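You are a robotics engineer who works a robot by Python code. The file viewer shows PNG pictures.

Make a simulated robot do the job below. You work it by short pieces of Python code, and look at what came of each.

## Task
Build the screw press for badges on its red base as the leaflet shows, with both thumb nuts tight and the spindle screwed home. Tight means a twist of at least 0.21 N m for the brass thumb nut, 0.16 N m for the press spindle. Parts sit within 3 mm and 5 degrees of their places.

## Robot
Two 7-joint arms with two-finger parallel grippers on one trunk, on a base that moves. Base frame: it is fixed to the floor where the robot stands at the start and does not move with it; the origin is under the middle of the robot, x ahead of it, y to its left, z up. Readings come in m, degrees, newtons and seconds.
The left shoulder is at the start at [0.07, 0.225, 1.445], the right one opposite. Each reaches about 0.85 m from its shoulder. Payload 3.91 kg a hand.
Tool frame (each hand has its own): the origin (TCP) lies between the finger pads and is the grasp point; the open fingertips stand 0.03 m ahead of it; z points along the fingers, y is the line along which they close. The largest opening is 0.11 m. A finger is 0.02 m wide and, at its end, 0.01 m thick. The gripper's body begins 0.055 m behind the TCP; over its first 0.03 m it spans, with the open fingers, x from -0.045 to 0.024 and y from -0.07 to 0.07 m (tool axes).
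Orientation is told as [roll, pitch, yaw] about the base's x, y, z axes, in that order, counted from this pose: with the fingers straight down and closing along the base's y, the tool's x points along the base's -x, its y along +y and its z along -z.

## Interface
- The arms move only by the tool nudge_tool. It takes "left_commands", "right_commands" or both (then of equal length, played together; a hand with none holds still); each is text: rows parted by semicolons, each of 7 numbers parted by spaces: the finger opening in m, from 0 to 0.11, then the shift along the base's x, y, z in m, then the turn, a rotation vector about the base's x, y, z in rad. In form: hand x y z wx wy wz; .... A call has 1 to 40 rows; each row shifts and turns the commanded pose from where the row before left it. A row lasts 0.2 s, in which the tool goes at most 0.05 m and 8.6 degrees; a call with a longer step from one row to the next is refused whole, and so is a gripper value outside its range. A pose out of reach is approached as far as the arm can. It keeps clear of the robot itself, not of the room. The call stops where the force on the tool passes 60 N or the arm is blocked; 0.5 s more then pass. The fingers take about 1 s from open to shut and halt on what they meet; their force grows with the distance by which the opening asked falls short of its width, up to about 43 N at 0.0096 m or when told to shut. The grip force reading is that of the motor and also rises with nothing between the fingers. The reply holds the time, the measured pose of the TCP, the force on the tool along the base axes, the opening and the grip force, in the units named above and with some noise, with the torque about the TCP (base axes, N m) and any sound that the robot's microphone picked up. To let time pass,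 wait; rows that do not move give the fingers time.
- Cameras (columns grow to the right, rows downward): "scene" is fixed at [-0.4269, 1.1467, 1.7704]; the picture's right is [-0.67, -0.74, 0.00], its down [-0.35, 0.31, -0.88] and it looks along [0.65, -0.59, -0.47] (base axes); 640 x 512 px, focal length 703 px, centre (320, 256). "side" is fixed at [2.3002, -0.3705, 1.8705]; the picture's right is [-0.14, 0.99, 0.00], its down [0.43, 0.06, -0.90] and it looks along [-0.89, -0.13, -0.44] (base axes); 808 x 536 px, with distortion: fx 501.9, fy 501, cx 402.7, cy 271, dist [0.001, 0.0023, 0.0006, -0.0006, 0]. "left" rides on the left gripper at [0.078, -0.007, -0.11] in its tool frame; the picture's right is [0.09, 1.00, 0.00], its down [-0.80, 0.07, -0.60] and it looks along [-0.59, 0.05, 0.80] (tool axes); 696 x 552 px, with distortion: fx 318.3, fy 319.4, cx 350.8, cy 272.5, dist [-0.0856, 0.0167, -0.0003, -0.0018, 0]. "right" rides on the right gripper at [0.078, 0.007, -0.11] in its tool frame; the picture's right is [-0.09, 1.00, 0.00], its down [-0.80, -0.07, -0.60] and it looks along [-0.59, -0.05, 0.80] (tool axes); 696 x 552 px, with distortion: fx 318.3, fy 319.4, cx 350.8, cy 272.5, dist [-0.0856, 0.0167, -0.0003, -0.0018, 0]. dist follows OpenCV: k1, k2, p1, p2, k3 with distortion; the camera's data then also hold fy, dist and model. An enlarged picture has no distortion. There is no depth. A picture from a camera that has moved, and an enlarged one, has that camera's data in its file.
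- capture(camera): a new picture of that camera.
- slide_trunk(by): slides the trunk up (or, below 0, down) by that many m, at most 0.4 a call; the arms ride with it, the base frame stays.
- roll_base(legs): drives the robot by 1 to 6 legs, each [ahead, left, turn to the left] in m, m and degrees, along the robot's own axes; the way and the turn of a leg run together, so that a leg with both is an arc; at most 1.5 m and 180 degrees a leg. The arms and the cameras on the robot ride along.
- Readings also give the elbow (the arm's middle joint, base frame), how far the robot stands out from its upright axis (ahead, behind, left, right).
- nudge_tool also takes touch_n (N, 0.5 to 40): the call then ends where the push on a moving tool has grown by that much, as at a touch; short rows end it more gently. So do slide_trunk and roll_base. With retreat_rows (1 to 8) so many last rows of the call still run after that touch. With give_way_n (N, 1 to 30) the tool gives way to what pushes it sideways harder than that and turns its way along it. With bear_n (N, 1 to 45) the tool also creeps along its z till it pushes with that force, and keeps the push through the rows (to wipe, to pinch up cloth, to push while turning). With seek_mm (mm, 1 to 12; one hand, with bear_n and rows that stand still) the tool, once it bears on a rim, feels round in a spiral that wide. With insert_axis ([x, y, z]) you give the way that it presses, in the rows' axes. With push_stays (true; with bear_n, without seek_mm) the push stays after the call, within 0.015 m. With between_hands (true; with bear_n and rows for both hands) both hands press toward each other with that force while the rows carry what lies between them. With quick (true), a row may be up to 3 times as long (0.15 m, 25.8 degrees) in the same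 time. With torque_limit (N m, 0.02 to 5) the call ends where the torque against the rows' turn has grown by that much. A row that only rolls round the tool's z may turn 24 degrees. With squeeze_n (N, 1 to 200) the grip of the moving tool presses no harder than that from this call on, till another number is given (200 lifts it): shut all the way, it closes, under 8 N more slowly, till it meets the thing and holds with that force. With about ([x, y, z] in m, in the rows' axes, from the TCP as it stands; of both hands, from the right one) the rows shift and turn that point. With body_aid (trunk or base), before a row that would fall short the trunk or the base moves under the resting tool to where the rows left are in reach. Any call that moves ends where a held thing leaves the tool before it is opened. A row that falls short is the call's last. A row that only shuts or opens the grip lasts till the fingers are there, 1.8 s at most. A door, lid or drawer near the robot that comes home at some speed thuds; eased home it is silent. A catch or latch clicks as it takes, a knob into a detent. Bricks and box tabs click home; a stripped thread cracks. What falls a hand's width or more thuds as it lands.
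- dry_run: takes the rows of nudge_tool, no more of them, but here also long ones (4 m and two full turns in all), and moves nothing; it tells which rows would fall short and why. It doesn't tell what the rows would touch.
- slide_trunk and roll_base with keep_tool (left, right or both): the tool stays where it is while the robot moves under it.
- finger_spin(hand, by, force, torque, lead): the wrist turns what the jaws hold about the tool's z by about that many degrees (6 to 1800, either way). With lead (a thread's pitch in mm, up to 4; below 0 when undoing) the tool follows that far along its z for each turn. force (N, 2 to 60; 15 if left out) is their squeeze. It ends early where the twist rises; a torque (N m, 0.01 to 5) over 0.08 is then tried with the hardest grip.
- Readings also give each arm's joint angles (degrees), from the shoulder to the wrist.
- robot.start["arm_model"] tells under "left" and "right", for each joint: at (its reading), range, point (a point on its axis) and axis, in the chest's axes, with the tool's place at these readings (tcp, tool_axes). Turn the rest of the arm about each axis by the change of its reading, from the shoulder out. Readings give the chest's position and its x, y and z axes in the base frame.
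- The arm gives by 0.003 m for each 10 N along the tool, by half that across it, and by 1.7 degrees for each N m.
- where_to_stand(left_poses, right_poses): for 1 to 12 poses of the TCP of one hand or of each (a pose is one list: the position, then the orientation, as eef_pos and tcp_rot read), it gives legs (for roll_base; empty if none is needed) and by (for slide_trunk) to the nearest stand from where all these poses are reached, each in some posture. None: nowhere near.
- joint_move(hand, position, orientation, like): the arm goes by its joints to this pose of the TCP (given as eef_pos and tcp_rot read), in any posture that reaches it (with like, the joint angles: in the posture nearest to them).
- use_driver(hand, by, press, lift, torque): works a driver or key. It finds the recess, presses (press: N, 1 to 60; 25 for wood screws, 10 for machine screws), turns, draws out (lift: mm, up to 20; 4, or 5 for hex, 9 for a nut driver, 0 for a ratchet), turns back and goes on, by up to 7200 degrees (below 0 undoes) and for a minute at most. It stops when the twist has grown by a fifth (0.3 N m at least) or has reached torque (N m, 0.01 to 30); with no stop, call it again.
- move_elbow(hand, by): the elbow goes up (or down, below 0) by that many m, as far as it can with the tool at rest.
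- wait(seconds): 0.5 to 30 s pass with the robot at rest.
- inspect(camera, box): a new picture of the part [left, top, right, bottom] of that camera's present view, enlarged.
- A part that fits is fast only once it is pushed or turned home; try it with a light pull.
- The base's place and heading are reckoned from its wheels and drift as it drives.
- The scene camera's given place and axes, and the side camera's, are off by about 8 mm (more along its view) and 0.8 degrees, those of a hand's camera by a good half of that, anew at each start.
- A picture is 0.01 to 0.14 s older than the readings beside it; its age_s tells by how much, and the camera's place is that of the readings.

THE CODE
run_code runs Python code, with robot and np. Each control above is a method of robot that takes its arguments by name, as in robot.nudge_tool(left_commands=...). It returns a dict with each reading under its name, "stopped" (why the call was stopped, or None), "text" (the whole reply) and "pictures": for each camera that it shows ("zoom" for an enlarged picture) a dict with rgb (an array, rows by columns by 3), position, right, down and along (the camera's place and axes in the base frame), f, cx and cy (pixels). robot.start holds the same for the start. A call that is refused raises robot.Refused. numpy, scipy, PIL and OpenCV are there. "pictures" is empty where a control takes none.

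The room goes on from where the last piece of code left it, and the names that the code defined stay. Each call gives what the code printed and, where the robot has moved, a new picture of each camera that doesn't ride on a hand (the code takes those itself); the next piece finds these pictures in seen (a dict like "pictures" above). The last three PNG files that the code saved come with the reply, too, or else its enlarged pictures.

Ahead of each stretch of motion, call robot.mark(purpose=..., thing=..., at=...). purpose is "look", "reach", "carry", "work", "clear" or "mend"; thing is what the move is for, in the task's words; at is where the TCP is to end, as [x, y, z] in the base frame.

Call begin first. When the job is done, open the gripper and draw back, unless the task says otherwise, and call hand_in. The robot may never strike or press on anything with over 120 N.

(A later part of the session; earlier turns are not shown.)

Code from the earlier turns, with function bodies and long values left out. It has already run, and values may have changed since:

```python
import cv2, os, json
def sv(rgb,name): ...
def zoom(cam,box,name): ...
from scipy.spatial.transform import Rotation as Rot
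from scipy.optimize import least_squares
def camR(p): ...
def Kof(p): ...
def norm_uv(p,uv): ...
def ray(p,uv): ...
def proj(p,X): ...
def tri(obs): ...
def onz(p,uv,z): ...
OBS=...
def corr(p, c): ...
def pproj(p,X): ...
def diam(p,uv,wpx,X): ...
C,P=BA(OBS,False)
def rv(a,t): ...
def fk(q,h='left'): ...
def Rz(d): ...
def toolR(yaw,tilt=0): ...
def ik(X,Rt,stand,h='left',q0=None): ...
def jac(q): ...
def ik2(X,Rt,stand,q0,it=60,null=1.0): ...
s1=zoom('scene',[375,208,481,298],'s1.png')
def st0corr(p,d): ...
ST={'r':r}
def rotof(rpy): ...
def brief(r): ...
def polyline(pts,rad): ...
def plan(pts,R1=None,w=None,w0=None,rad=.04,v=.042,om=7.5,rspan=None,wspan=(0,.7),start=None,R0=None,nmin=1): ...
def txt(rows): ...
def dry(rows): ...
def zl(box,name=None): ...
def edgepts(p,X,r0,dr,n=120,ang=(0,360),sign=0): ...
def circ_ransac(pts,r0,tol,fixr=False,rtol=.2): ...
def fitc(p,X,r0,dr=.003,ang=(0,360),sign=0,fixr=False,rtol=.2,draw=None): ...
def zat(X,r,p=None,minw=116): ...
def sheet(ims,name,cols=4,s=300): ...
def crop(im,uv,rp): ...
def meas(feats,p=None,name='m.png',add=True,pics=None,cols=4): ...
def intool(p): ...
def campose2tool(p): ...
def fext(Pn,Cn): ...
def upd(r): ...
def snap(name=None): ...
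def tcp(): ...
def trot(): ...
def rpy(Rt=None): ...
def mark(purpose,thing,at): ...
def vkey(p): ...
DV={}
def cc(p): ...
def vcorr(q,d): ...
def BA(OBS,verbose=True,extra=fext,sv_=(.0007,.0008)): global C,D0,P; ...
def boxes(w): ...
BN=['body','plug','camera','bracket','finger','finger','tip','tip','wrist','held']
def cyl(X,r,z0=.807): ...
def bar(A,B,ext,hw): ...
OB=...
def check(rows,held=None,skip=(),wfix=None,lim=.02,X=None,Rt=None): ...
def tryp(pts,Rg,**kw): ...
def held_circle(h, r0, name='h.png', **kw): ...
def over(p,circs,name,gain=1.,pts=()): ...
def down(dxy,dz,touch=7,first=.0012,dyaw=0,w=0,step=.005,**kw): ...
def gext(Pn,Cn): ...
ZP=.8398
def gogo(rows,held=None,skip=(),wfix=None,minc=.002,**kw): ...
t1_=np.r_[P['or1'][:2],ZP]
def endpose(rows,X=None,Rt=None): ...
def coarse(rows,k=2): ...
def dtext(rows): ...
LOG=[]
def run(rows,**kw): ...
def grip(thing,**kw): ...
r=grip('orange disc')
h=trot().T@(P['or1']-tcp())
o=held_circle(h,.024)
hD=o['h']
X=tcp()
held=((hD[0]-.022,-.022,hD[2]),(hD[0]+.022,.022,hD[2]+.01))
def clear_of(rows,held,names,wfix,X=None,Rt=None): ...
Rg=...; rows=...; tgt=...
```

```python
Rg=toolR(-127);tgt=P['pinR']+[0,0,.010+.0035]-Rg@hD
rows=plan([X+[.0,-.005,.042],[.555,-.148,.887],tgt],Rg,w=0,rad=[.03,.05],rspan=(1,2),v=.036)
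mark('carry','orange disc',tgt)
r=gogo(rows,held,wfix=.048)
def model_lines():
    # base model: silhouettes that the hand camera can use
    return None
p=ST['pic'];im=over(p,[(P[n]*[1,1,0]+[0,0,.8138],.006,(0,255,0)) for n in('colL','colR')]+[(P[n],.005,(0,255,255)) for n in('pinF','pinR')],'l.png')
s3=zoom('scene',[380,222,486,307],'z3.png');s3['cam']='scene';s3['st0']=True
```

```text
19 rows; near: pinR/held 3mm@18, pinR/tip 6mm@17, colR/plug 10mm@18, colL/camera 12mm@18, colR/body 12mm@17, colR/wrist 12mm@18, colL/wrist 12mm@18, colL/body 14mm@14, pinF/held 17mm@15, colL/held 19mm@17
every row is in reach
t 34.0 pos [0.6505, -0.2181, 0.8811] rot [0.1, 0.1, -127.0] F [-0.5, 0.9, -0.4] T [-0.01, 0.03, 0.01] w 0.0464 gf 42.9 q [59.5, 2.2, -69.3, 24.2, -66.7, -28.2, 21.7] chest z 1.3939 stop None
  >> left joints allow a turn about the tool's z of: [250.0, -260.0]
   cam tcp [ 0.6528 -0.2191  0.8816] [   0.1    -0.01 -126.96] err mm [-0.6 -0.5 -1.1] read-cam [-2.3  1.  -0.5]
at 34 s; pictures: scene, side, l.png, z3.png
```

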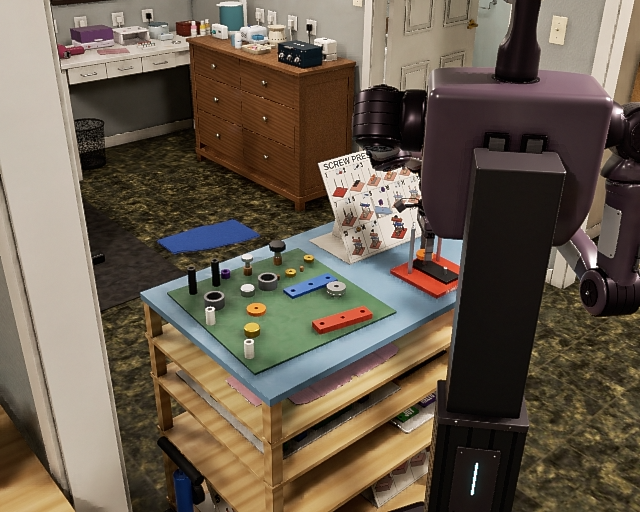

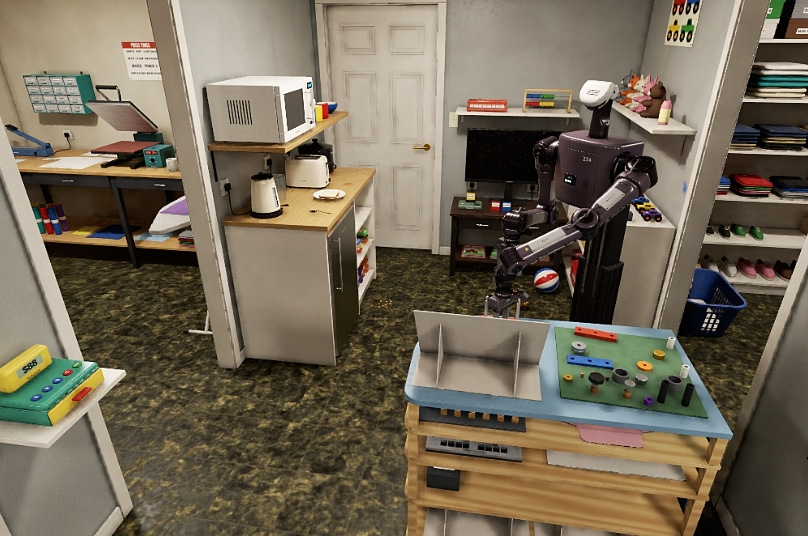

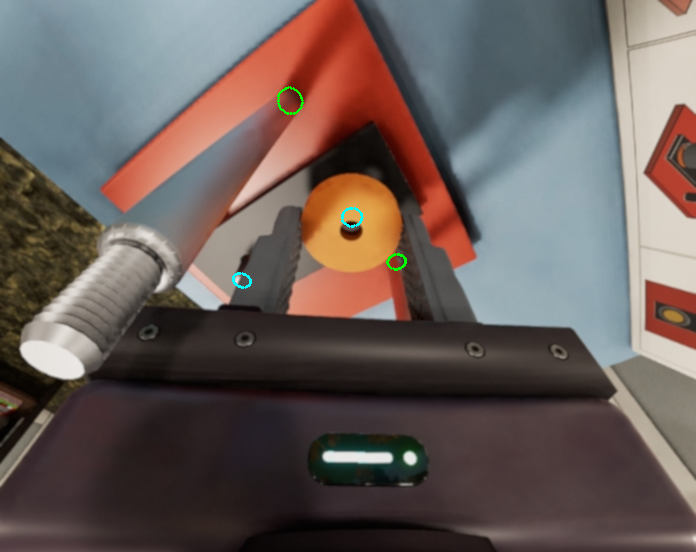

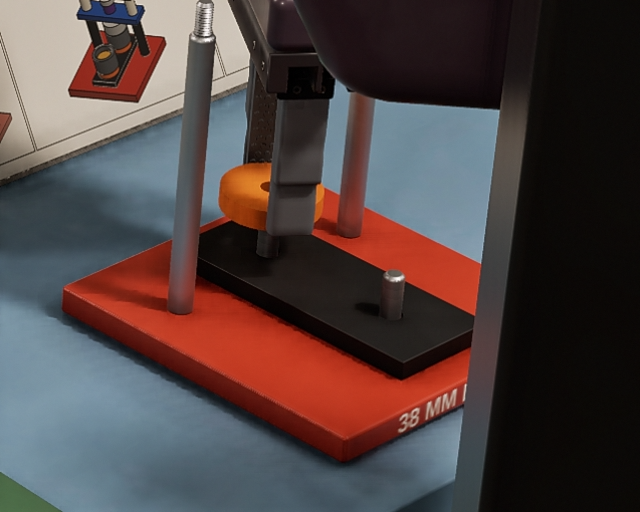

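```python
def silh(p,X,r,z0,z1,n=30):
    # 3D points on the two silhouette lines of an upright cylinder, with outward normals
    c=cc(p)['position'];d=c[:2]-np.array(X[:2]);L=np.linalg.norm(d);a0=np.arctan2(d[1],d[0]);da=np.arccos(r/L);out=[]
    for s in(1,-1):
        nv=np.array([np.cos(a0+s*da),np.sin(a0+s*da),0])
        out.append((np.array([[X[0],X[1],z] for z in np.linspace(z0,z1,n)])+r*nv,nv))
    return out
def drawm(p,items,gain=1.3):
    im=np.clip((p['rgb']/255.)**(1/gain)*255,0,255).astype(np.uint8).copy();th=np.linspace(0,2*np.pi,36,endpoint=False);q=cc(p)
    for it in items:
        if it[0]=='c': pts=np.array(it[1])+it[2]*np.c_[np.cos(th),np.sin(th),0*th]
        elif it[0]=='s': pts=np.vstack([a for a,b in silh(p,*it[1:])])
        else: pts=np.array(it[1])
        for u in pproj(q,pts):
            if np.abs(u).max()<5000: cv2.circle(im,(int(round(u[0])),int(round(u[1]))),1,(0,255,255),-1)
    return im
ZB=.8138
def at(n,z): return np.r_[P[n][:2],z]
Xh=tcp()+trot()@hD;print(Xh,P['pinR'])
za=zat(Xh,.006);zb_=zat(at('colL',ZB+.01),.012);zc=zat(at('colR',ZB+.01),.012);zd=zat(P['colL'],.004)
ims=[drawm(za,[('c',P['pinR'],.0032),('c',P['pinR']-[0,0,.002],.005)]),drawm(zb_,[('c',at('colL',ZB),.006),('s',P['colL'],.006,ZB,.9)]),drawm(zc,[('c',at('colR',ZB),.006),('s',P['colR'],.006,ZB,.9)]),drawm(zd,[('c',P['colL'],.0028),('c',P['colL']-[0,0,.0012],.004)])]
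sheet(ims,'z1.png',2,696)
dry([[0,0,0,-.012,0,0,0]]*2)
```

```text
[ 0.6539 -0.2176  0.8574] [ 0.6545 -0.2171  0.845 ]
every row is in reach
at 34 s; pictures: scene, side, z1.png
```

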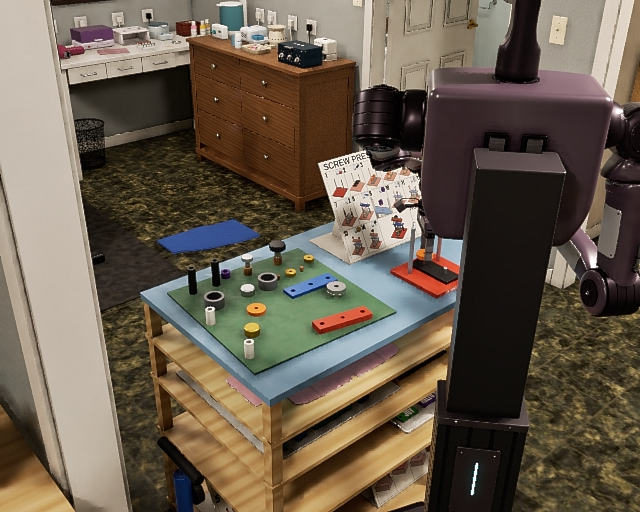

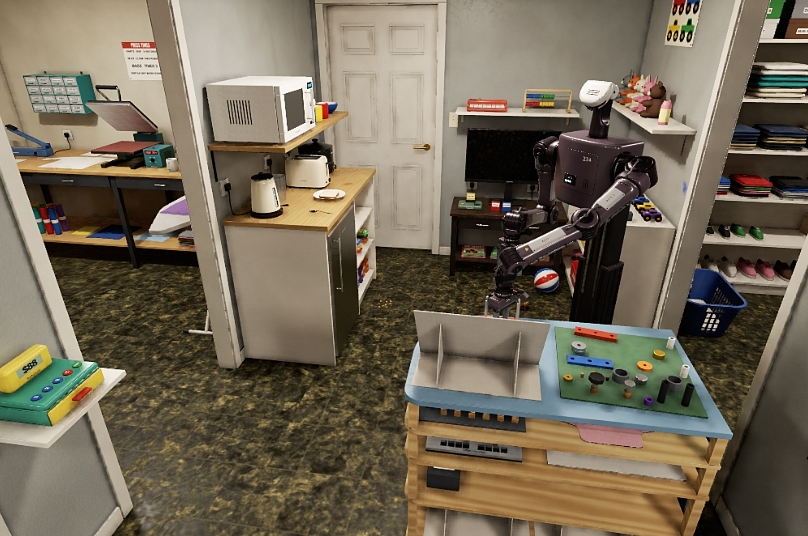

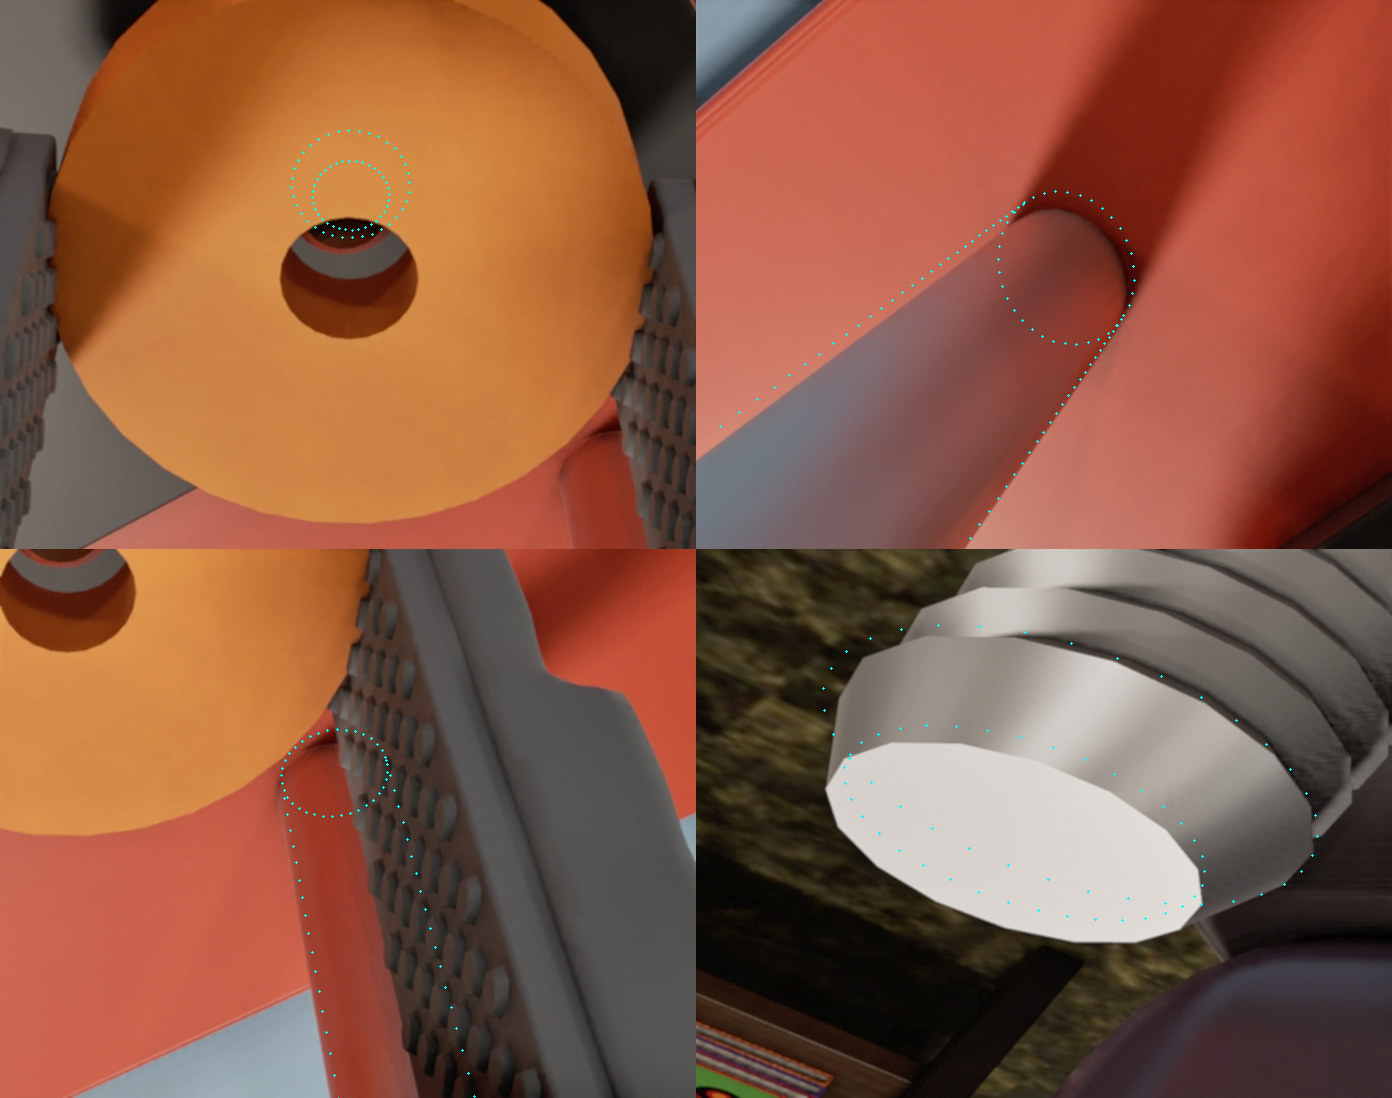

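```python
def foot(n,z=None,r=.006,name=None,half=80,dr=.0025):
    z=ZB if z is None else z;X=at(n,z);p=zat(X+[0,0,.005],r*2);d=cc(p)['position'][:2]-X[:2];a=np.degrees(np.arctan2(d[1],d[0]))
    im=p['rgb'].copy();o=fitc(p,X,r,dr=dr,ang=(a-half,a+half),fixr=True,draw=im);o['im']=im;o['d']=o['X']-X;o['pic']=p
    print('foot',n,'d',np.round(o['d'][:2]*1000,2),'inl %.2f'%o['inl'])
    if name: sv(im,name)
    return o
f=foot('colL',name='z1.png')
ot=fitc(zd,P['colL'],.0028,dr=.001);print(ot)
OBS['colL'].append((zd,ot['uv']));zd['sig']=8.
OBS['footL']=[(f['pic'],f['uv'])];P['footL']=at('colL',ZB)
o2=held_circle(hD,.0055,dr=.001);hD=o2['h'];Xh=tcp()+trot()@hD
dd=(P['pinR']+f['d']-Xh)[:2];print(dd*1000,'to go',Xh[2]-.01-.8238)
if np.linalg.norm(dd-[-.0008,-.0007])<.0008:
    mark('carry','orange disc',tcp()+[dd[0],dd[1],-.0236])
    r=down(dd,Xh[2]-.01-.8238+.0015,first=.001);sv(ST['pic']['rgb'],'l.png');print('disc bottom',(tcp()+trot()@hD)[2]-.01)
```

```text
foot colL d [-1.45 -0.67] inl 0.86
{'X': array([ 0.654 , -0.1598,  0.9704]), 'r': np.float64(0.0029454266560770327), 'uv': (np.float64(324.1320897416888), np.float64(299.2295711475187)), 'inl': np.float64(1.0), 'n': 120}
in tool [ 1.68 -0.13 24.21] D 10.85 inl 1.00
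[-0.6625  0.0139] to go 0.02361357220722493
t 35.7 pos [0.6497, -0.219, 0.8578] rot [0.0, 0.1, -127.1] F [0.3, -0.2, 4.7] T [0.02, 0.08, 0.0] w 0.0464 gf 42.9 q [59.3, -5.0, -63.0, 8.1, -59.1, -29.9, 8.4] chest z 1.3961 stop None
  >> left joints allow a turn about the tool's z of: [180.0, -260.0]
   cam tcp [ 0.6523 -0.2196  0.858 ] [  -0.01    0.11 -127.1 ] err mm [ 0.2 -0.5  1.4] read-cam [-2.6  0.6 -0.2]
disc bottom 0.8237484826975042
at 36 s; pictures: scene, side, z1.png, h.png, l.png
```

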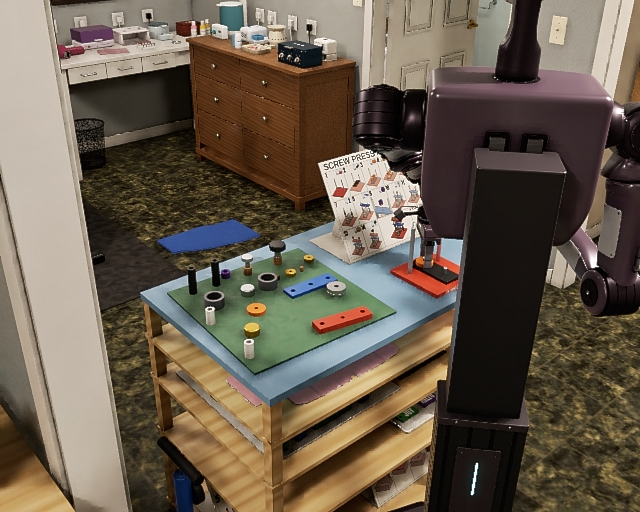

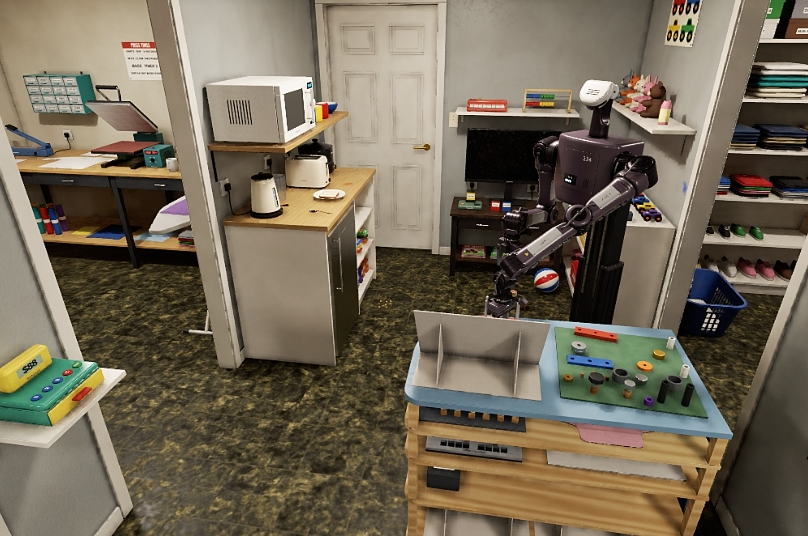

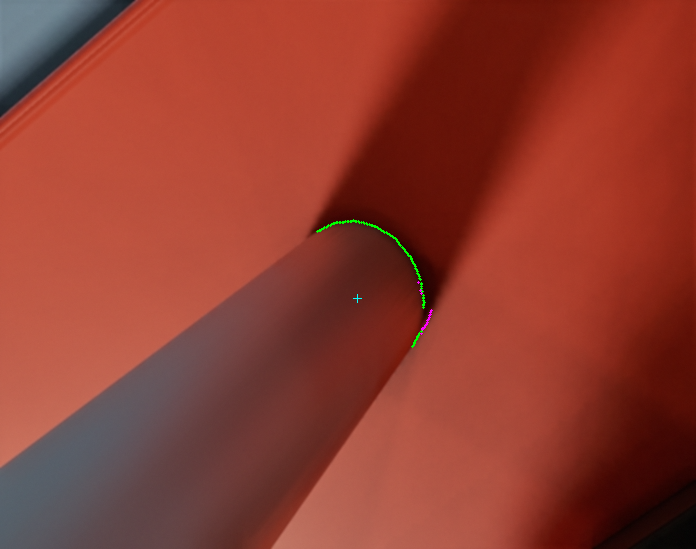

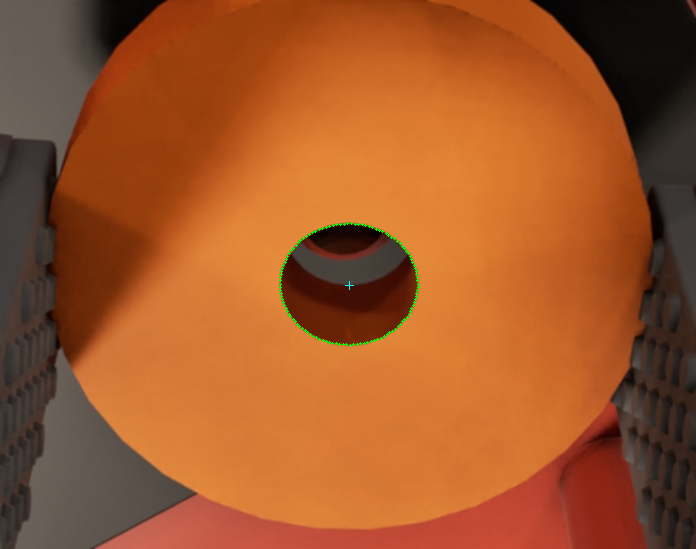

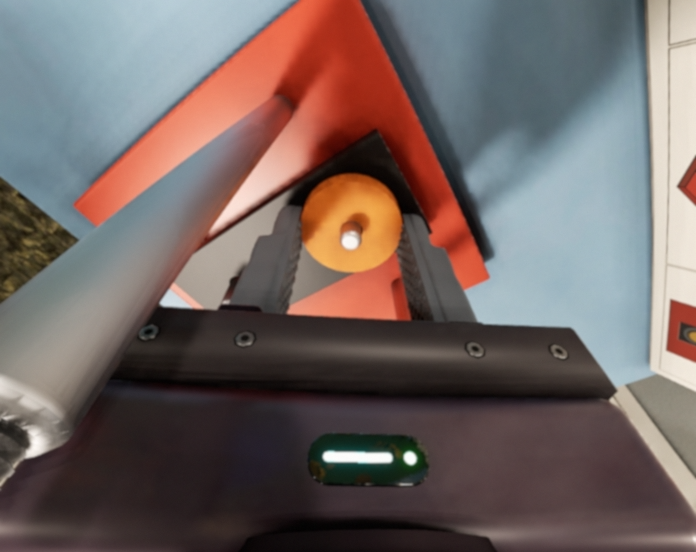

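```python
def pintop(n,dr=.0012,d0=(0,0,0),name='z1.png',r=.0032):
    p=zat(P[n],.01);im=p['rgb'].copy();o=fitc(p,P[n]+d0,r,dr=dr,draw=im,rtol=.12,sign=0);o['pic']=p;o['d']=o['X']-P[n];o['im']=im
    print('top',n,'d',np.round(o['d'][:2]*1000,2),'D %.2f inl %.2f'%(o['r']*2000,o['inl']))
    if name: sv(im,name)
    return o
f=foot('colL');o=pintop('pinR',d0=f['d'],dr=.0007)
OBS['footL'].append((f['pic'],f['uv']));pr_obs=(o['pic'],o['uv'])
OB['discR']=cyl(at('pinR',.8338),.024,.824)
X=tcp();e=[.565,-.152,.887]
rows=[[.060,0,0,0,0,0,0]]+plan([X+[0,0,.029],e],toolR(-127),w=.060,w0=.06,rad=.012,v=.036)
mark('clear','orange disc',e)
r=gogo(rows)
```

```text
foot colL d [-1.36 -0.27] inl 0.86
top pinR d [-1.63 -0.36] D 6.76 inl 0.69
7 rows; near: colR/wrist 0mm@0, slide/tip 3mm@0, colL/wrist 4mm@1, discR/tip 6mm@1, colL/camera 7mm@2, pinR/tip 10mm@3, colR/plug 11mm@1, colR/body 11mm@0, colL/bracket 12mm@1, colL/body 18mm@5
every row is in reach
NOT RUN
at 36 s; pictures: scene, side, z1.png
```

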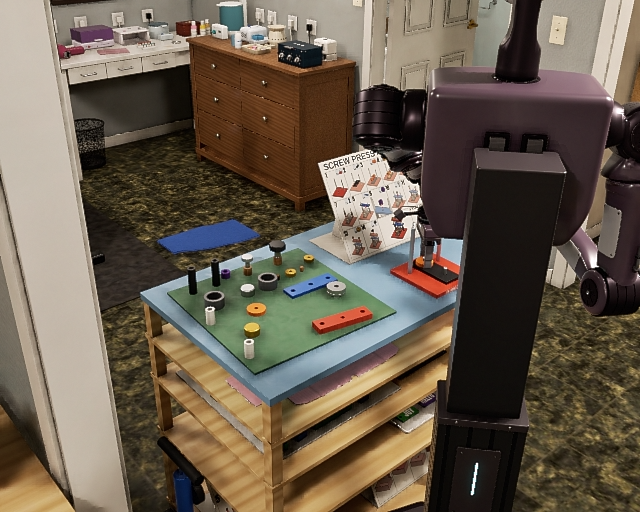

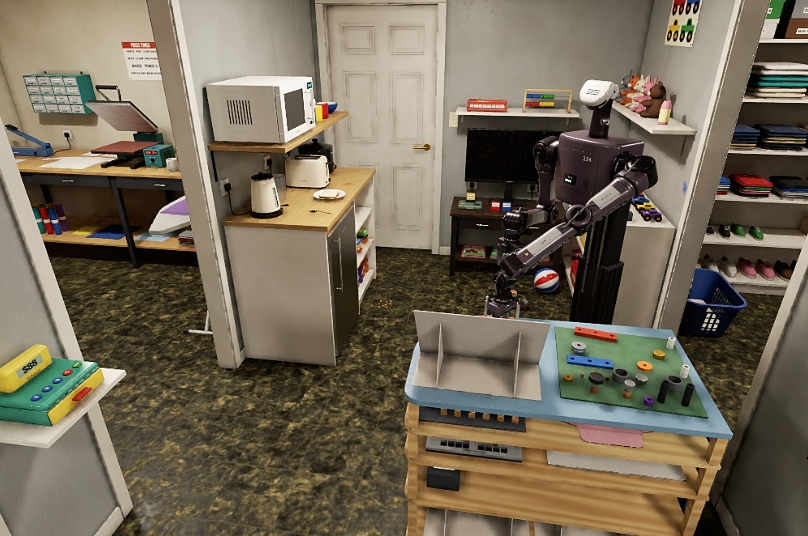

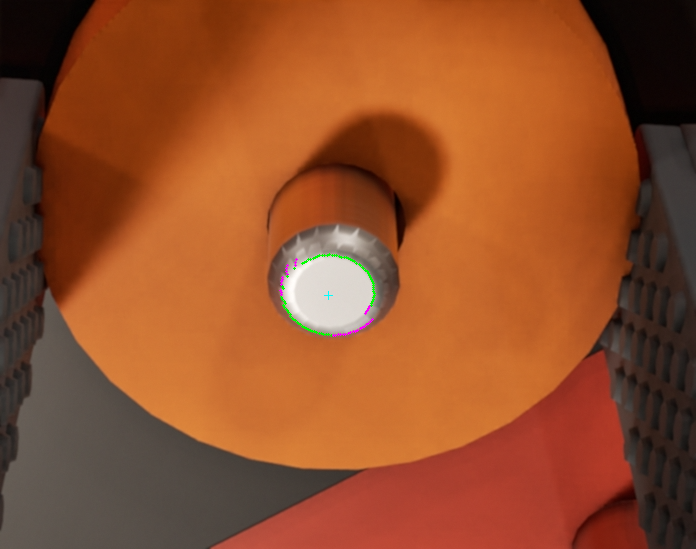

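```python
OBS['pinR'].append((o['pic'],(333,294)))
def check(rows,held=None,skip=(),wfix=None,lim=.02,X=None,Rt=None,quiet=False):
    X=tcp() if X is None else np.array(X);Rt=trot() if Rt is None else Rt;best={}
    ctr={n:(p.mean(0),np.linalg.norm(p-p.mean(0),axis=1).max()) for n,p in OB.items() if n not in skip}
    for i,r in enumerate(rows):
        for k in range(4):
            X=X+np.array(r[1:4])/4;Rt=Rot.from_rotvec(np.array(r[4:7])/4).as_matrix()@Rt
            B=boxes(wfix if wfix else max(r[0],0))
            for n,(c,rr) in ctr.items():
                if np.linalg.norm(c-X)>rr+.24: continue
                Y=(OB[n]-X)@Rt;ds=[]
                for bn,(lo,hi) in zip(BN[:8],B): ds.append((bn,np.linalg.norm(np.maximum(np.maximum(np.array(lo)-Y,Y-np.array(hi)),0),axis=1).min()))
                ds.append(('wrist',np.hypot(np.maximum(np.hypot(Y[:,0],Y[:,1])-.043,0),np.maximum(np.maximum(Y[:,2]+.10,-.24-Y[:,2]),0)).min()))
                if held is not None:
                    if held[0]=='cyl':
                        _,h,rad_,ht=held;ds.append(('held',np.hypot(np.maximum(np.hypot(Y[:,0]-h[0],Y[:,1]-h[1])-rad_,0),np.maximum(np.maximum(h[2]-Y[:,2],Y[:,2]-h[2]-ht),0)).min()))
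                    else: ds.append(('held',np.linalg.norm(np.maximum(np.maximum(np.array(held[0])-Y,Y-np.array(held[1])),0),axis=1).min()))
                for bn,d in ds:
                    if d<best.get((n,bn),(lim,))[0]: best[(n,bn)]=(d,i)
    if not quiet: print(len(rows),'rows; near:',', '.join('%s/%s %.0fmm@%d'%(k[0],k[1],v[0]*1000,v[1]) for k,v in sorted(best.items(),key=lambda kv:kv[1][0])[:10]))
    return min([v[0] for v in best.values()]+[lim])
r=gogo(rows);sv(ST['pic']['rgb'],'l.png')
```

```text
7 rows; near: slide/tip 3mm@0, colR/wrist 5mm@0, discR/tip 6mm@1, colL/camera 7mm@2, pinR/tip 10mm@3, colR/plug 11mm@1, colL/wrist 11mm@2, colR/body 11mm@0, colL/bracket 12mm@1, colL/body 18mm@5
every row is in reach
t 39.1 pos [0.5622, -0.1513, 0.8857] rot [-0.1, 0.2, -127.1] F [0.3, 0.4, 0.0] T [-0.03, 0.01, 0.0] w 0.0607 gf 0.1 q [61.2, 19.2, -92.9, 69.7, -68.1, -21.1, 58.4] chest z 1.3946 stop None
  >> left joints allow a turn about the tool's z of: [260.0, -270.0]
   cam tcp [ 0.5626 -0.1519  0.8865] [   0.04    0.07 -127.12] err mm [-2.4  0.1 -0.5] read-cam [-0.4  0.6 -0.8]
at 39 s; pictures: scene, side, l.png
```

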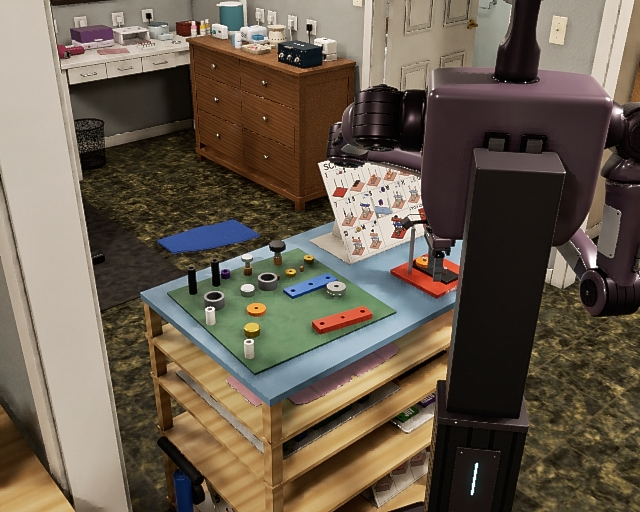

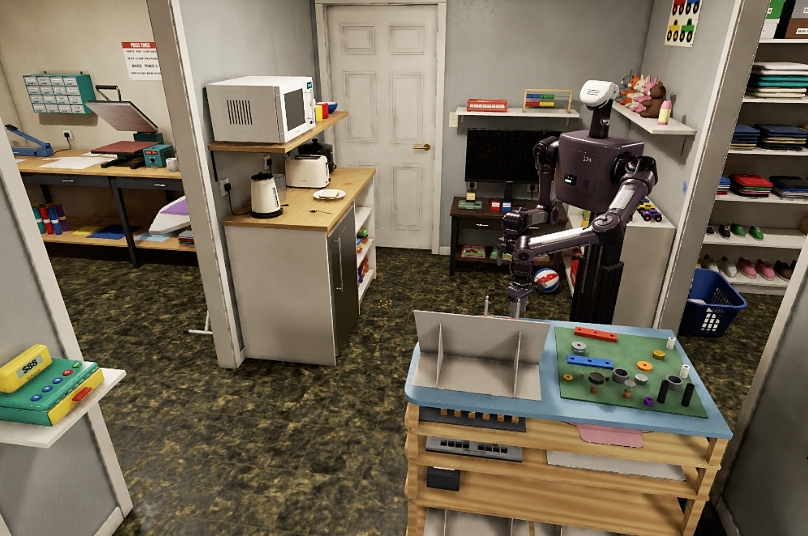

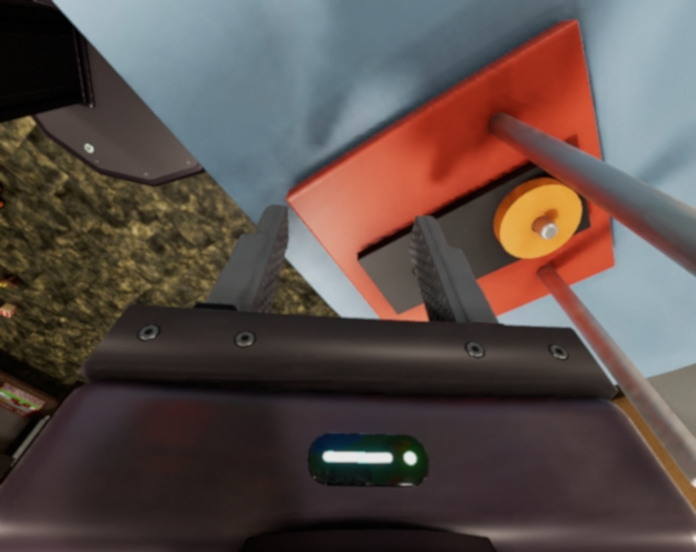

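```python
f1=foot('colL');f2=foot('colR');o=pintop('pinR',d0=f1['d'],dr=.0008,name=None);zq=zat(P['cNL'],.01)
P['discR']=at('pinR',.8338);m=meas([('discR',.024)],add=False)
sheet([f1['im'],f2['im'],o['im'],drawm(zq,[('p',[P['cNL']])])],'z1.png',2,696)
```

```text
foot colL d [-2.85 -1.14] inl 0.70
foot colR d [-2.87 -2.49] inl 0.79
top pinR d [-2.54 -1.8 ] D 6.82 inl 0.55
discR [ 0.6515 -0.2192  0.8338] d [-3.04 -2.13] D 48.12 inl 0.97 n 120
at 39 s; pictures: m.png, z1.png
```

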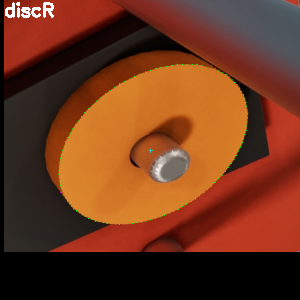

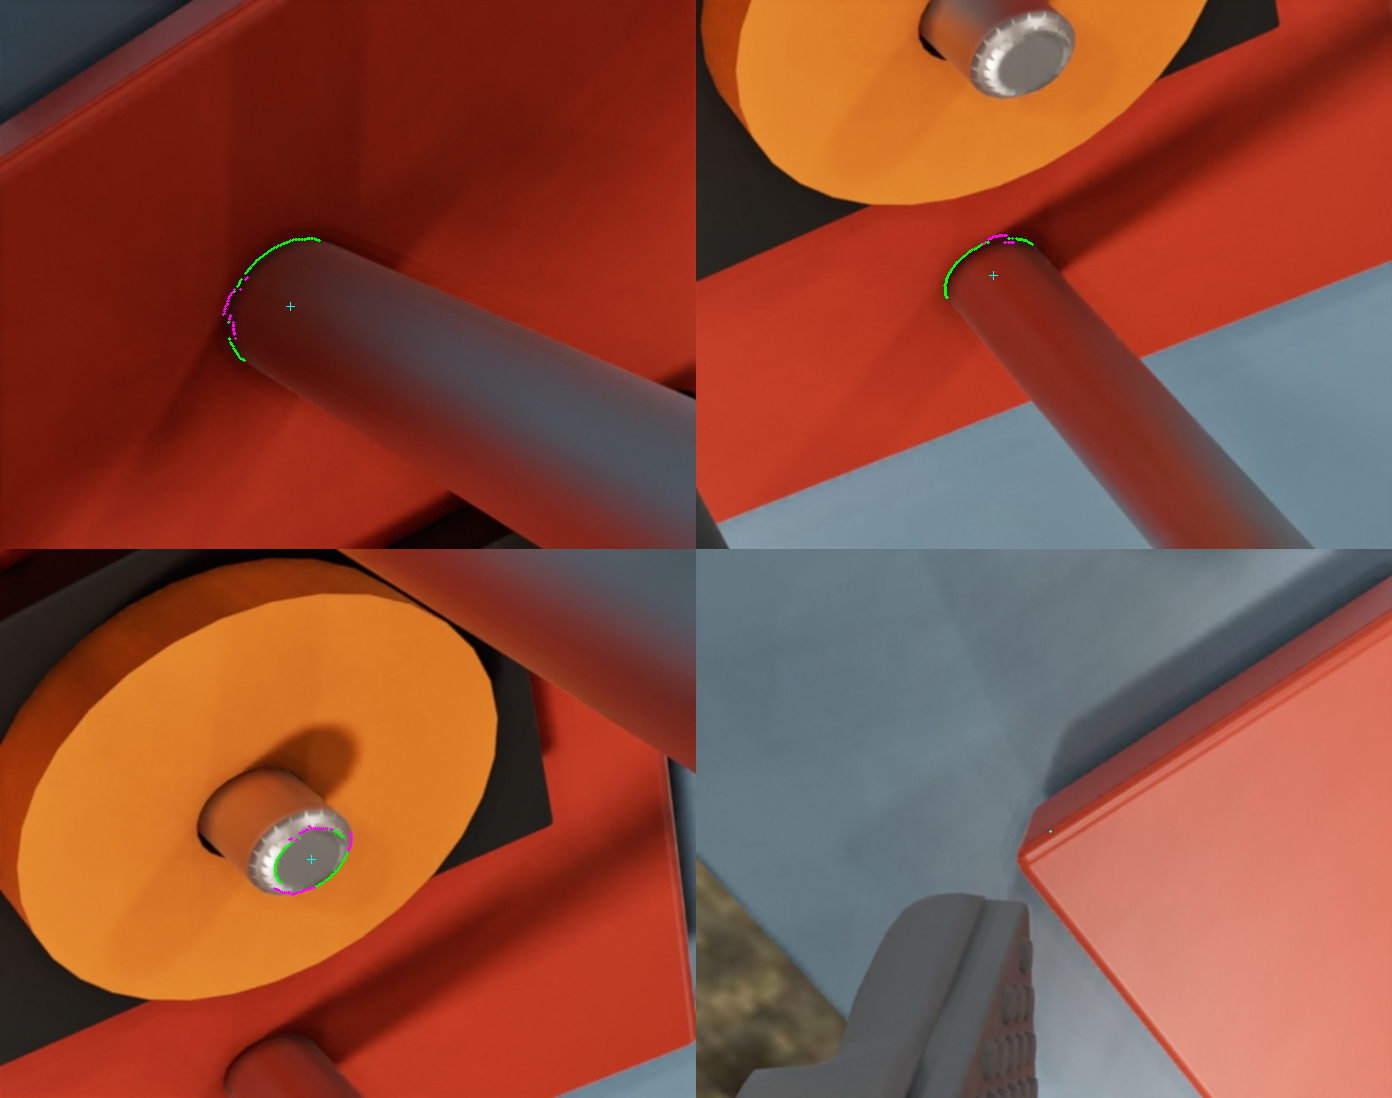

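```python
s4=zoom('scene',[375,208,481,298],'s4.png');s4['cam']='scene';s4['st0']=True
def shift(a,b,box):
    x0,y0,x1,y1=box;A=a['rgb'][y0:y1,x0:x1].astype(np.float32);B=b['rgb'][y0:y1,x0:x1].astype(np.float32)
    fa=A[...,0]/(A.sum(2)+1);fb=B[...,0]/(B.sum(2)+1)
    W=np.eye(2,3,dtype=np.float32);_,W=cv2.findTransformECC(fa,fb,W,cv2.MOTION_TRANSLATION,(3,100,1e-6));return W[:,2]
print(shift(s1,s4,(85,325,165,410)),shift(s1,s4,(330,470,420,511)))
OBS['footL'].append((f1['pic'],f1['uv']));OBS['footR']=[(f2['pic'],f2['uv'])];P['footR']=at('colR',ZB)
OBS['pinR'].append((o['pic'],(311,859-549)));OBS['cNL'].append((zq,(1027-696,860-549)))
for p in (f1['pic'],f2['pic']): p['sig']=3.
for p,uv in OBS['footL']: p['sig']=3.
def gext2(Pn,Cn):
    return np.r_[gext(Pn,Cn),(Pn['footL']-Pn['colL'])[:2]/.0001,(Pn['footR']-Pn['colR'])[:2]/.0001,(Pn['footR']-Pn['footL'])[2]/.0001,(Pn['footL'][2]-Pn['cNL'][2]-.0003)/.0004]
BA(OBS,['pinF','pinR','colL','colR','cNL','cNR','footL','footR'],gext2,(.001,.001))
```

```text
[0.0302 0.1513] [-0.0214 -0.0278]
left [-0.83  0.8   3.53] [-0.163  0.211  0.459] sd [0.29 0.32 0.5 ] [0.07 0.07 0.06] cost 32.1
view [0.7016 0.2658 1.1307] [-0.1  -0.12 -0.34] [-0.   -0.   -0.05]
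view [0.7017 0.2659 1.0261] [-0.01  0.33  0.13] [0.01 0.   0.02]
view [0.6976 0.2651 0.9489] [-1.12  0.08 -0.3 ] [-0.    0.01  0.02]
view [0.7294 0.012  1.1354] [-0.61 -1.    0.36] [-0.02 -0.02 -0.01]
view [ 0.6941 -0.1526  0.9916] [0.4  0.18 0.35] [ 0.02 -0.   -0.  ]
view [ 0.5229 -0.2225  0.9566] [ 0.27 -0.15  0.51] [ 0.01 -0.   -0.03]
view [ 0.6938 -0.1535  0.9681] [ 0.13 -0.   -0.32] [-0. -0. -0.]
view [ 0.6041 -0.0857  0.9966] [ 1.9   0.28 -1.17] [ 0.02 -0.02  0.02]
view [ 0.5251 -0.2224  0.9911] [-0.87  0.38  0.36] [0.   0.01 0.01]
colL [ 0.654  -0.1595  0.9708] [0.4 0.4 0.6] [[0.4, -0.2], [-0.3, 0.1], [0.3, 0.0], [-0.1, -0.7], [1.3, 1.9]]
colR [ 0.6534 -0.2747  0.9708] [0.5 0.6 0.6] [[0.2, -0.2], [0.5, 0.1], [0.0, 0.1]]
pinF [ 0.579  -0.2166  0.8454] [0.5 0.5 0.7] [[-0.3, -0.0], [0.4, -0.4], [0.0, 0.3], [0.1, 0.1], [-0.2, 0.0]]
pinR [ 0.6537 -0.217   0.8454] [0.4 0.5 0.7] [[-0.2, 0.1], [-0.0, 0.9], [-0.1, -0.0], [-0.2, 0.1]]
cNR [ 0.5305 -0.2995  0.8137] [0.5 0.7 0.7] [[-0.0, 0.1], [0.1, -0.1]]
cNL [ 0.5314 -0.1333  0.8137] [0.5 0.5 0.7] [[0.1, -0.1], [0.1, 0.2], [0.2, 0.1]]
footL [ 0.654  -0.1595  0.8141] [0.4 0.4 0.8] [[-0.7, -1.4], [0.7, 0.0], [1.3, -1.3]]
footR [ 0.6534 -0.2747  0.8141] [0.5 0.6 0.8] [[0.6, -2.6]]
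at 39 s; pictures: s4.png
```

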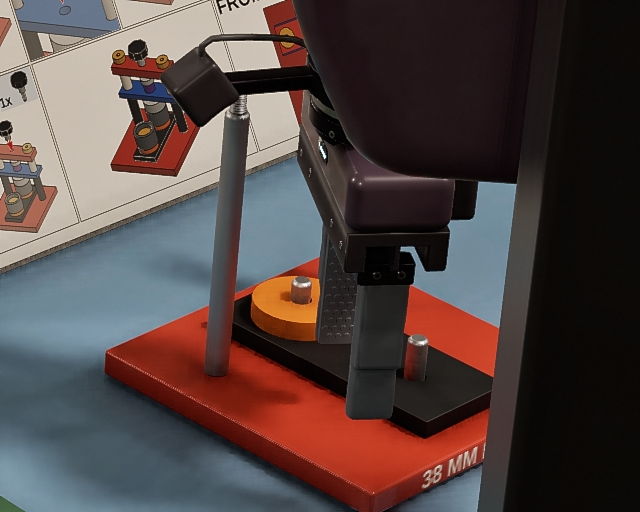

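```python
def fixview(obs,sig=.001,quiet=False):
    # obs: (pic, uv, true 3D point, sigma px); solves the shift of this view and takes it into the TCP
    k=vkey(obs[0][0]);DV.pop(k,None);Q=[cc(p) for p,uv,X,s in obs]
    def res(d): return np.concatenate([d/sig]+[(pproj(q,X-d)[0]-uv)/s for q,(p,uv,X,s) in zip(Q,obs)])
    s=least_squares(res,np.zeros(3),x_scale=.001,loss='soft_l1',f_scale=2);DV[k]=np.r_[s.x,0,0,0];ST['X']=campose2tool(ST['pic'])[0]+s.x
    print('view shift',np.round(s.x*1000,2),'res',np.round(s.fun[3:],1),'tcp',tcp());return s.x
def usefix():
    d=DV.get(vkey(ST['pic']))
    if d is not None: ST['X']=campose2tool(ST['pic'])[0]+d[:3]
    print('tcp',tcp())
usefix()
def ok(rows): return 'every row' in robot.dry_run(left_commands=txt(rows))['text']
X=tcp();t2_=np.r_[P['or2'][:2],ZP];frontH=P['pinF']+[0,0,.0375]
for yw in (-110,-90,-70):
    rows=plan([[.58,-.08,.888],t2_+[0,-.01,.045],t2_],toolR(yw),w=.062,rad=[.05,.04],rspan=(0,2))
    Xe,Re=endpose(rows)
    r2=plan([Xe+[0,0,.045],[.585,-.10,.887],frontH],toolR(-90),w=0,w0=0,rad=[.04,.06],rspan=(1,2),start=Xe,R0=Re)
    print(yw,dtext(rows+r2));check(rows)
```

```text
tcp [ 0.5645 -0.1517  0.8853]
-110 every row is in reach
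14 rows; near: or2/tip 7mm@13, colL/body 18mm@0
-90 every row is in reach
14 rows; near: or2/tip 7mm@13, colL/body 17mm@0
-70 every row is in reach
14 rows; near: or2/tip 6mm@13, colL/body 17mm@0
at 39 s; pictures: scene, side
```

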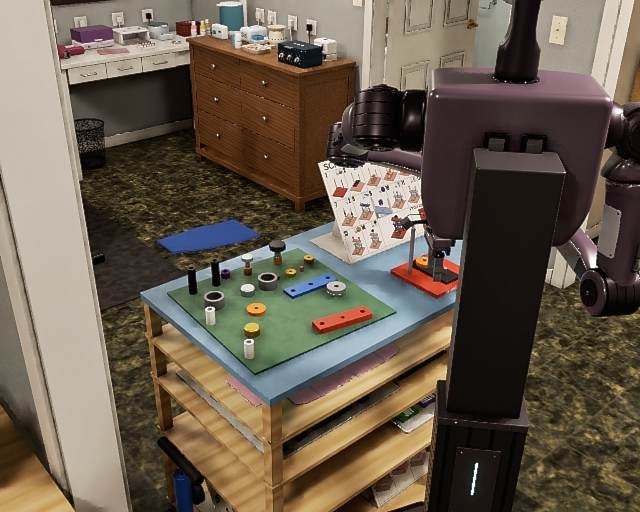

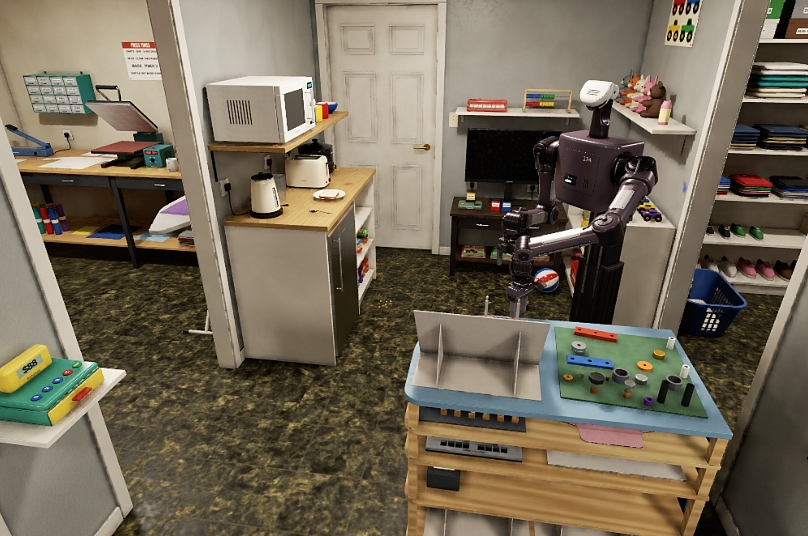

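```python
t2_=np.r_[P['or2'][:2],.8402]
rows=plan([[.58,-.08,.888],t2_+[0,-.01,.045],t2_],toolR(-90),w=.062,rad=[.05,.04],rspan=(0,2))
mark('reach','orange disc',t2_)
r=gogo(rows);sv(ST['pic']['rgb'],'l.png')
m=meas([('or2',.024),('gold',.0171,dict(dr=.002)),('ring1',.026),('silver',.0171,dict(dr=.002)),('wh2',.011)],add=False)
print('in tool',trot().T@(m['or2']['X']-tcp())*1000)
```

```text
14 rows; near: or2/tip 7mm@13, colL/body 17mm@0
every row is in reach
t 42.4 pos [0.7745, 0.2753, 0.8418] rot [-0.1, -0.3, -89.8] F [-0.4, 0.1, -0.1] T [0.01, -0.01, 0.0] w 0.0624 gf 0.1 q [41.8, 78.9, -94.9, 81.5, -36.9, -1.4, 51.0] chest z 1.3926 stop None
  >> left joints allow a turn about the tool's z of: [230.0, -120.0]
   cam tcp [0.7757 0.2733 0.8407] [ -0.13  -0.15 -89.68] err mm [ 0.4 -0.6  0.5] read-cam [-1.2  2.   1.1]
or2 [0.776  0.2745 0.8161] d [0.65 0.51] D 47.72 inl 1.00 n 120
gold [0.7035 0.3389 0.8256] d [1.34 0.68] D 34.39 inl 0.57 n 120
ring1 [0.8667 0.34   0.834 ] d [0.84 0.15] D 51.70 inl 0.99 n 100
silver [0.8592 0.242  0.8263] d [1.64 0.52] D 33.83 inl 0.38 n 120
wh2 not seen
in tool [ 1.1908  0.3588 24.6116]
at 42 s; pictures: scene, side, l.png, m.png
```

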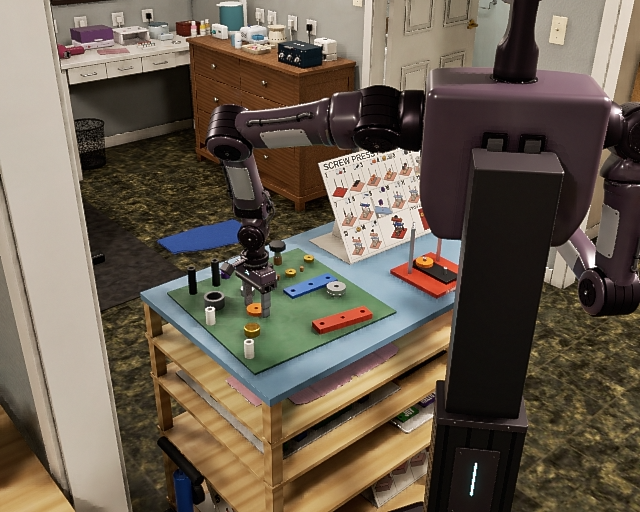

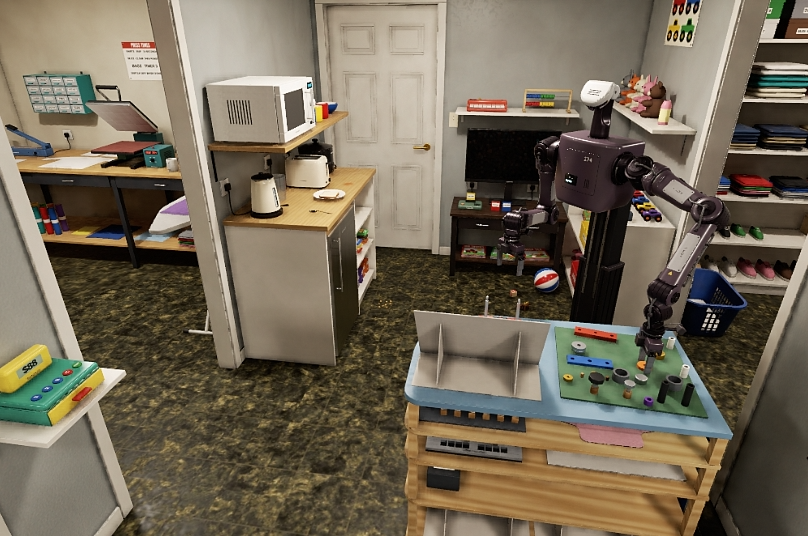

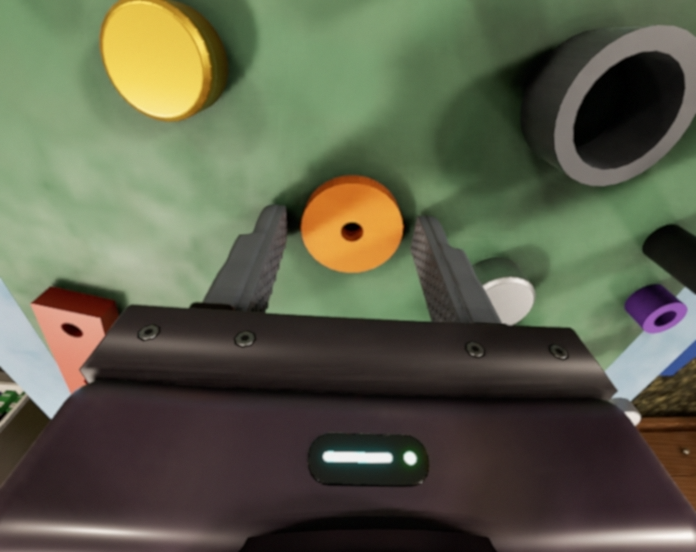

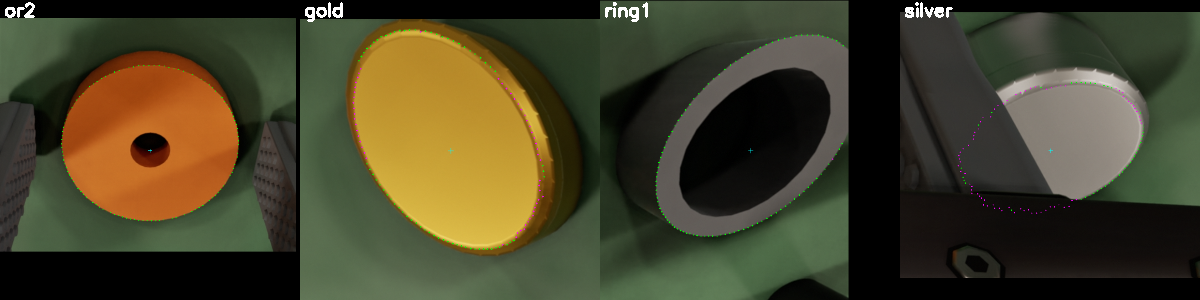

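```python
for n in ('or2','ring1'): OBS[n].append((m[n]['pic'],m[n]['uv']))
fixview([(m[n]['pic'],m[n]['uv'],P[n],1.5) for n in ('or2','ring1')]);Xt=tcp();Xc=campose2tool(ST['pic'])[0]
r=grip('orange disc');ST['X']=tcp()+(Xt-Xc)
h=trot().T@(P['or2']-tcp());h[1]=0
o=held_circle(h,.024);o2=held_circle(o['h'],.0055,dr=.001);hD=o2['h']
del OB['or2']
Rg=toolR(-90);tgt=P['pinF']+[0,0,.010+.0035]-Rg@hD;X=tcp()
rows=plan([X+[0,0,.046],[.572,-.09,.888],tgt],Rg,w=0,rad=[.035,.07])
mark('carry','orange disc',tgt)
r=gogo(rows,('cyl',hD,.024,.01),wfix=.048);sv(ST['pic']['rgb'],'l.png')
```

```text
view shift [-0.7  -0.33  0.1 ] res [ 0.2  0.7 -0.4 -0.9] tcp [0.775  0.273  0.8408]
t 43.6 pos [0.7746, 0.2743, 0.84] rot [-0.1, 0.3, -89.8] F [0.8, -0.3, 0.3] T [-0.01, 0.01, 0.03] w 0.0467 gf 42.8 q [41.8, 78.6, -94.8, 81.3, -37.3, -1.7, 51.0] chest z 1.3926 stop None
  >> left joints allow a turn about the tool's z of: [230.0, -120.0]
   cam tcp [0.7749 0.2734 0.8401] [ -0.03   0.21 -89.83] err mm [-0.1  0.4 -0.7] read-cam [-0.3  0.9 -0.1]
in tool [ 0.97 -0.08 24.13] D 47.69 inl 0.88
in tool [ 0.95 -0.07 24.13] D 10.81 inl 1.00
16 rows; near: pinF/held 4mm@15, colL/body 10mm@14, pinF/tip 19mm@14
every row is in reach
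t 47.3 pos [0.5801, -0.2176, 0.8849] rot [-0.1, -0.2, -89.6] F [-0.7, -1.1, -0.5] T [0.02, 0.01, 0.03] w 0.0467 gf 43.2 q [61.6, 5.8, -88.0, 45.1, -68.1, -18.8, 83.7] chest z 1.3954 stop None
  >> left joints allow a turn about the tool's z of: [290.0, -190.0]
   cam tcp [ 0.5802 -0.2181  0.8843] [ -0.13  -0.42 -89.69] err mm [ 1.1 -0.5  1.2] read-cam [-0.1  0.5  0.6]
at 47 s; pictures: scene, side, h.png, l.png
```

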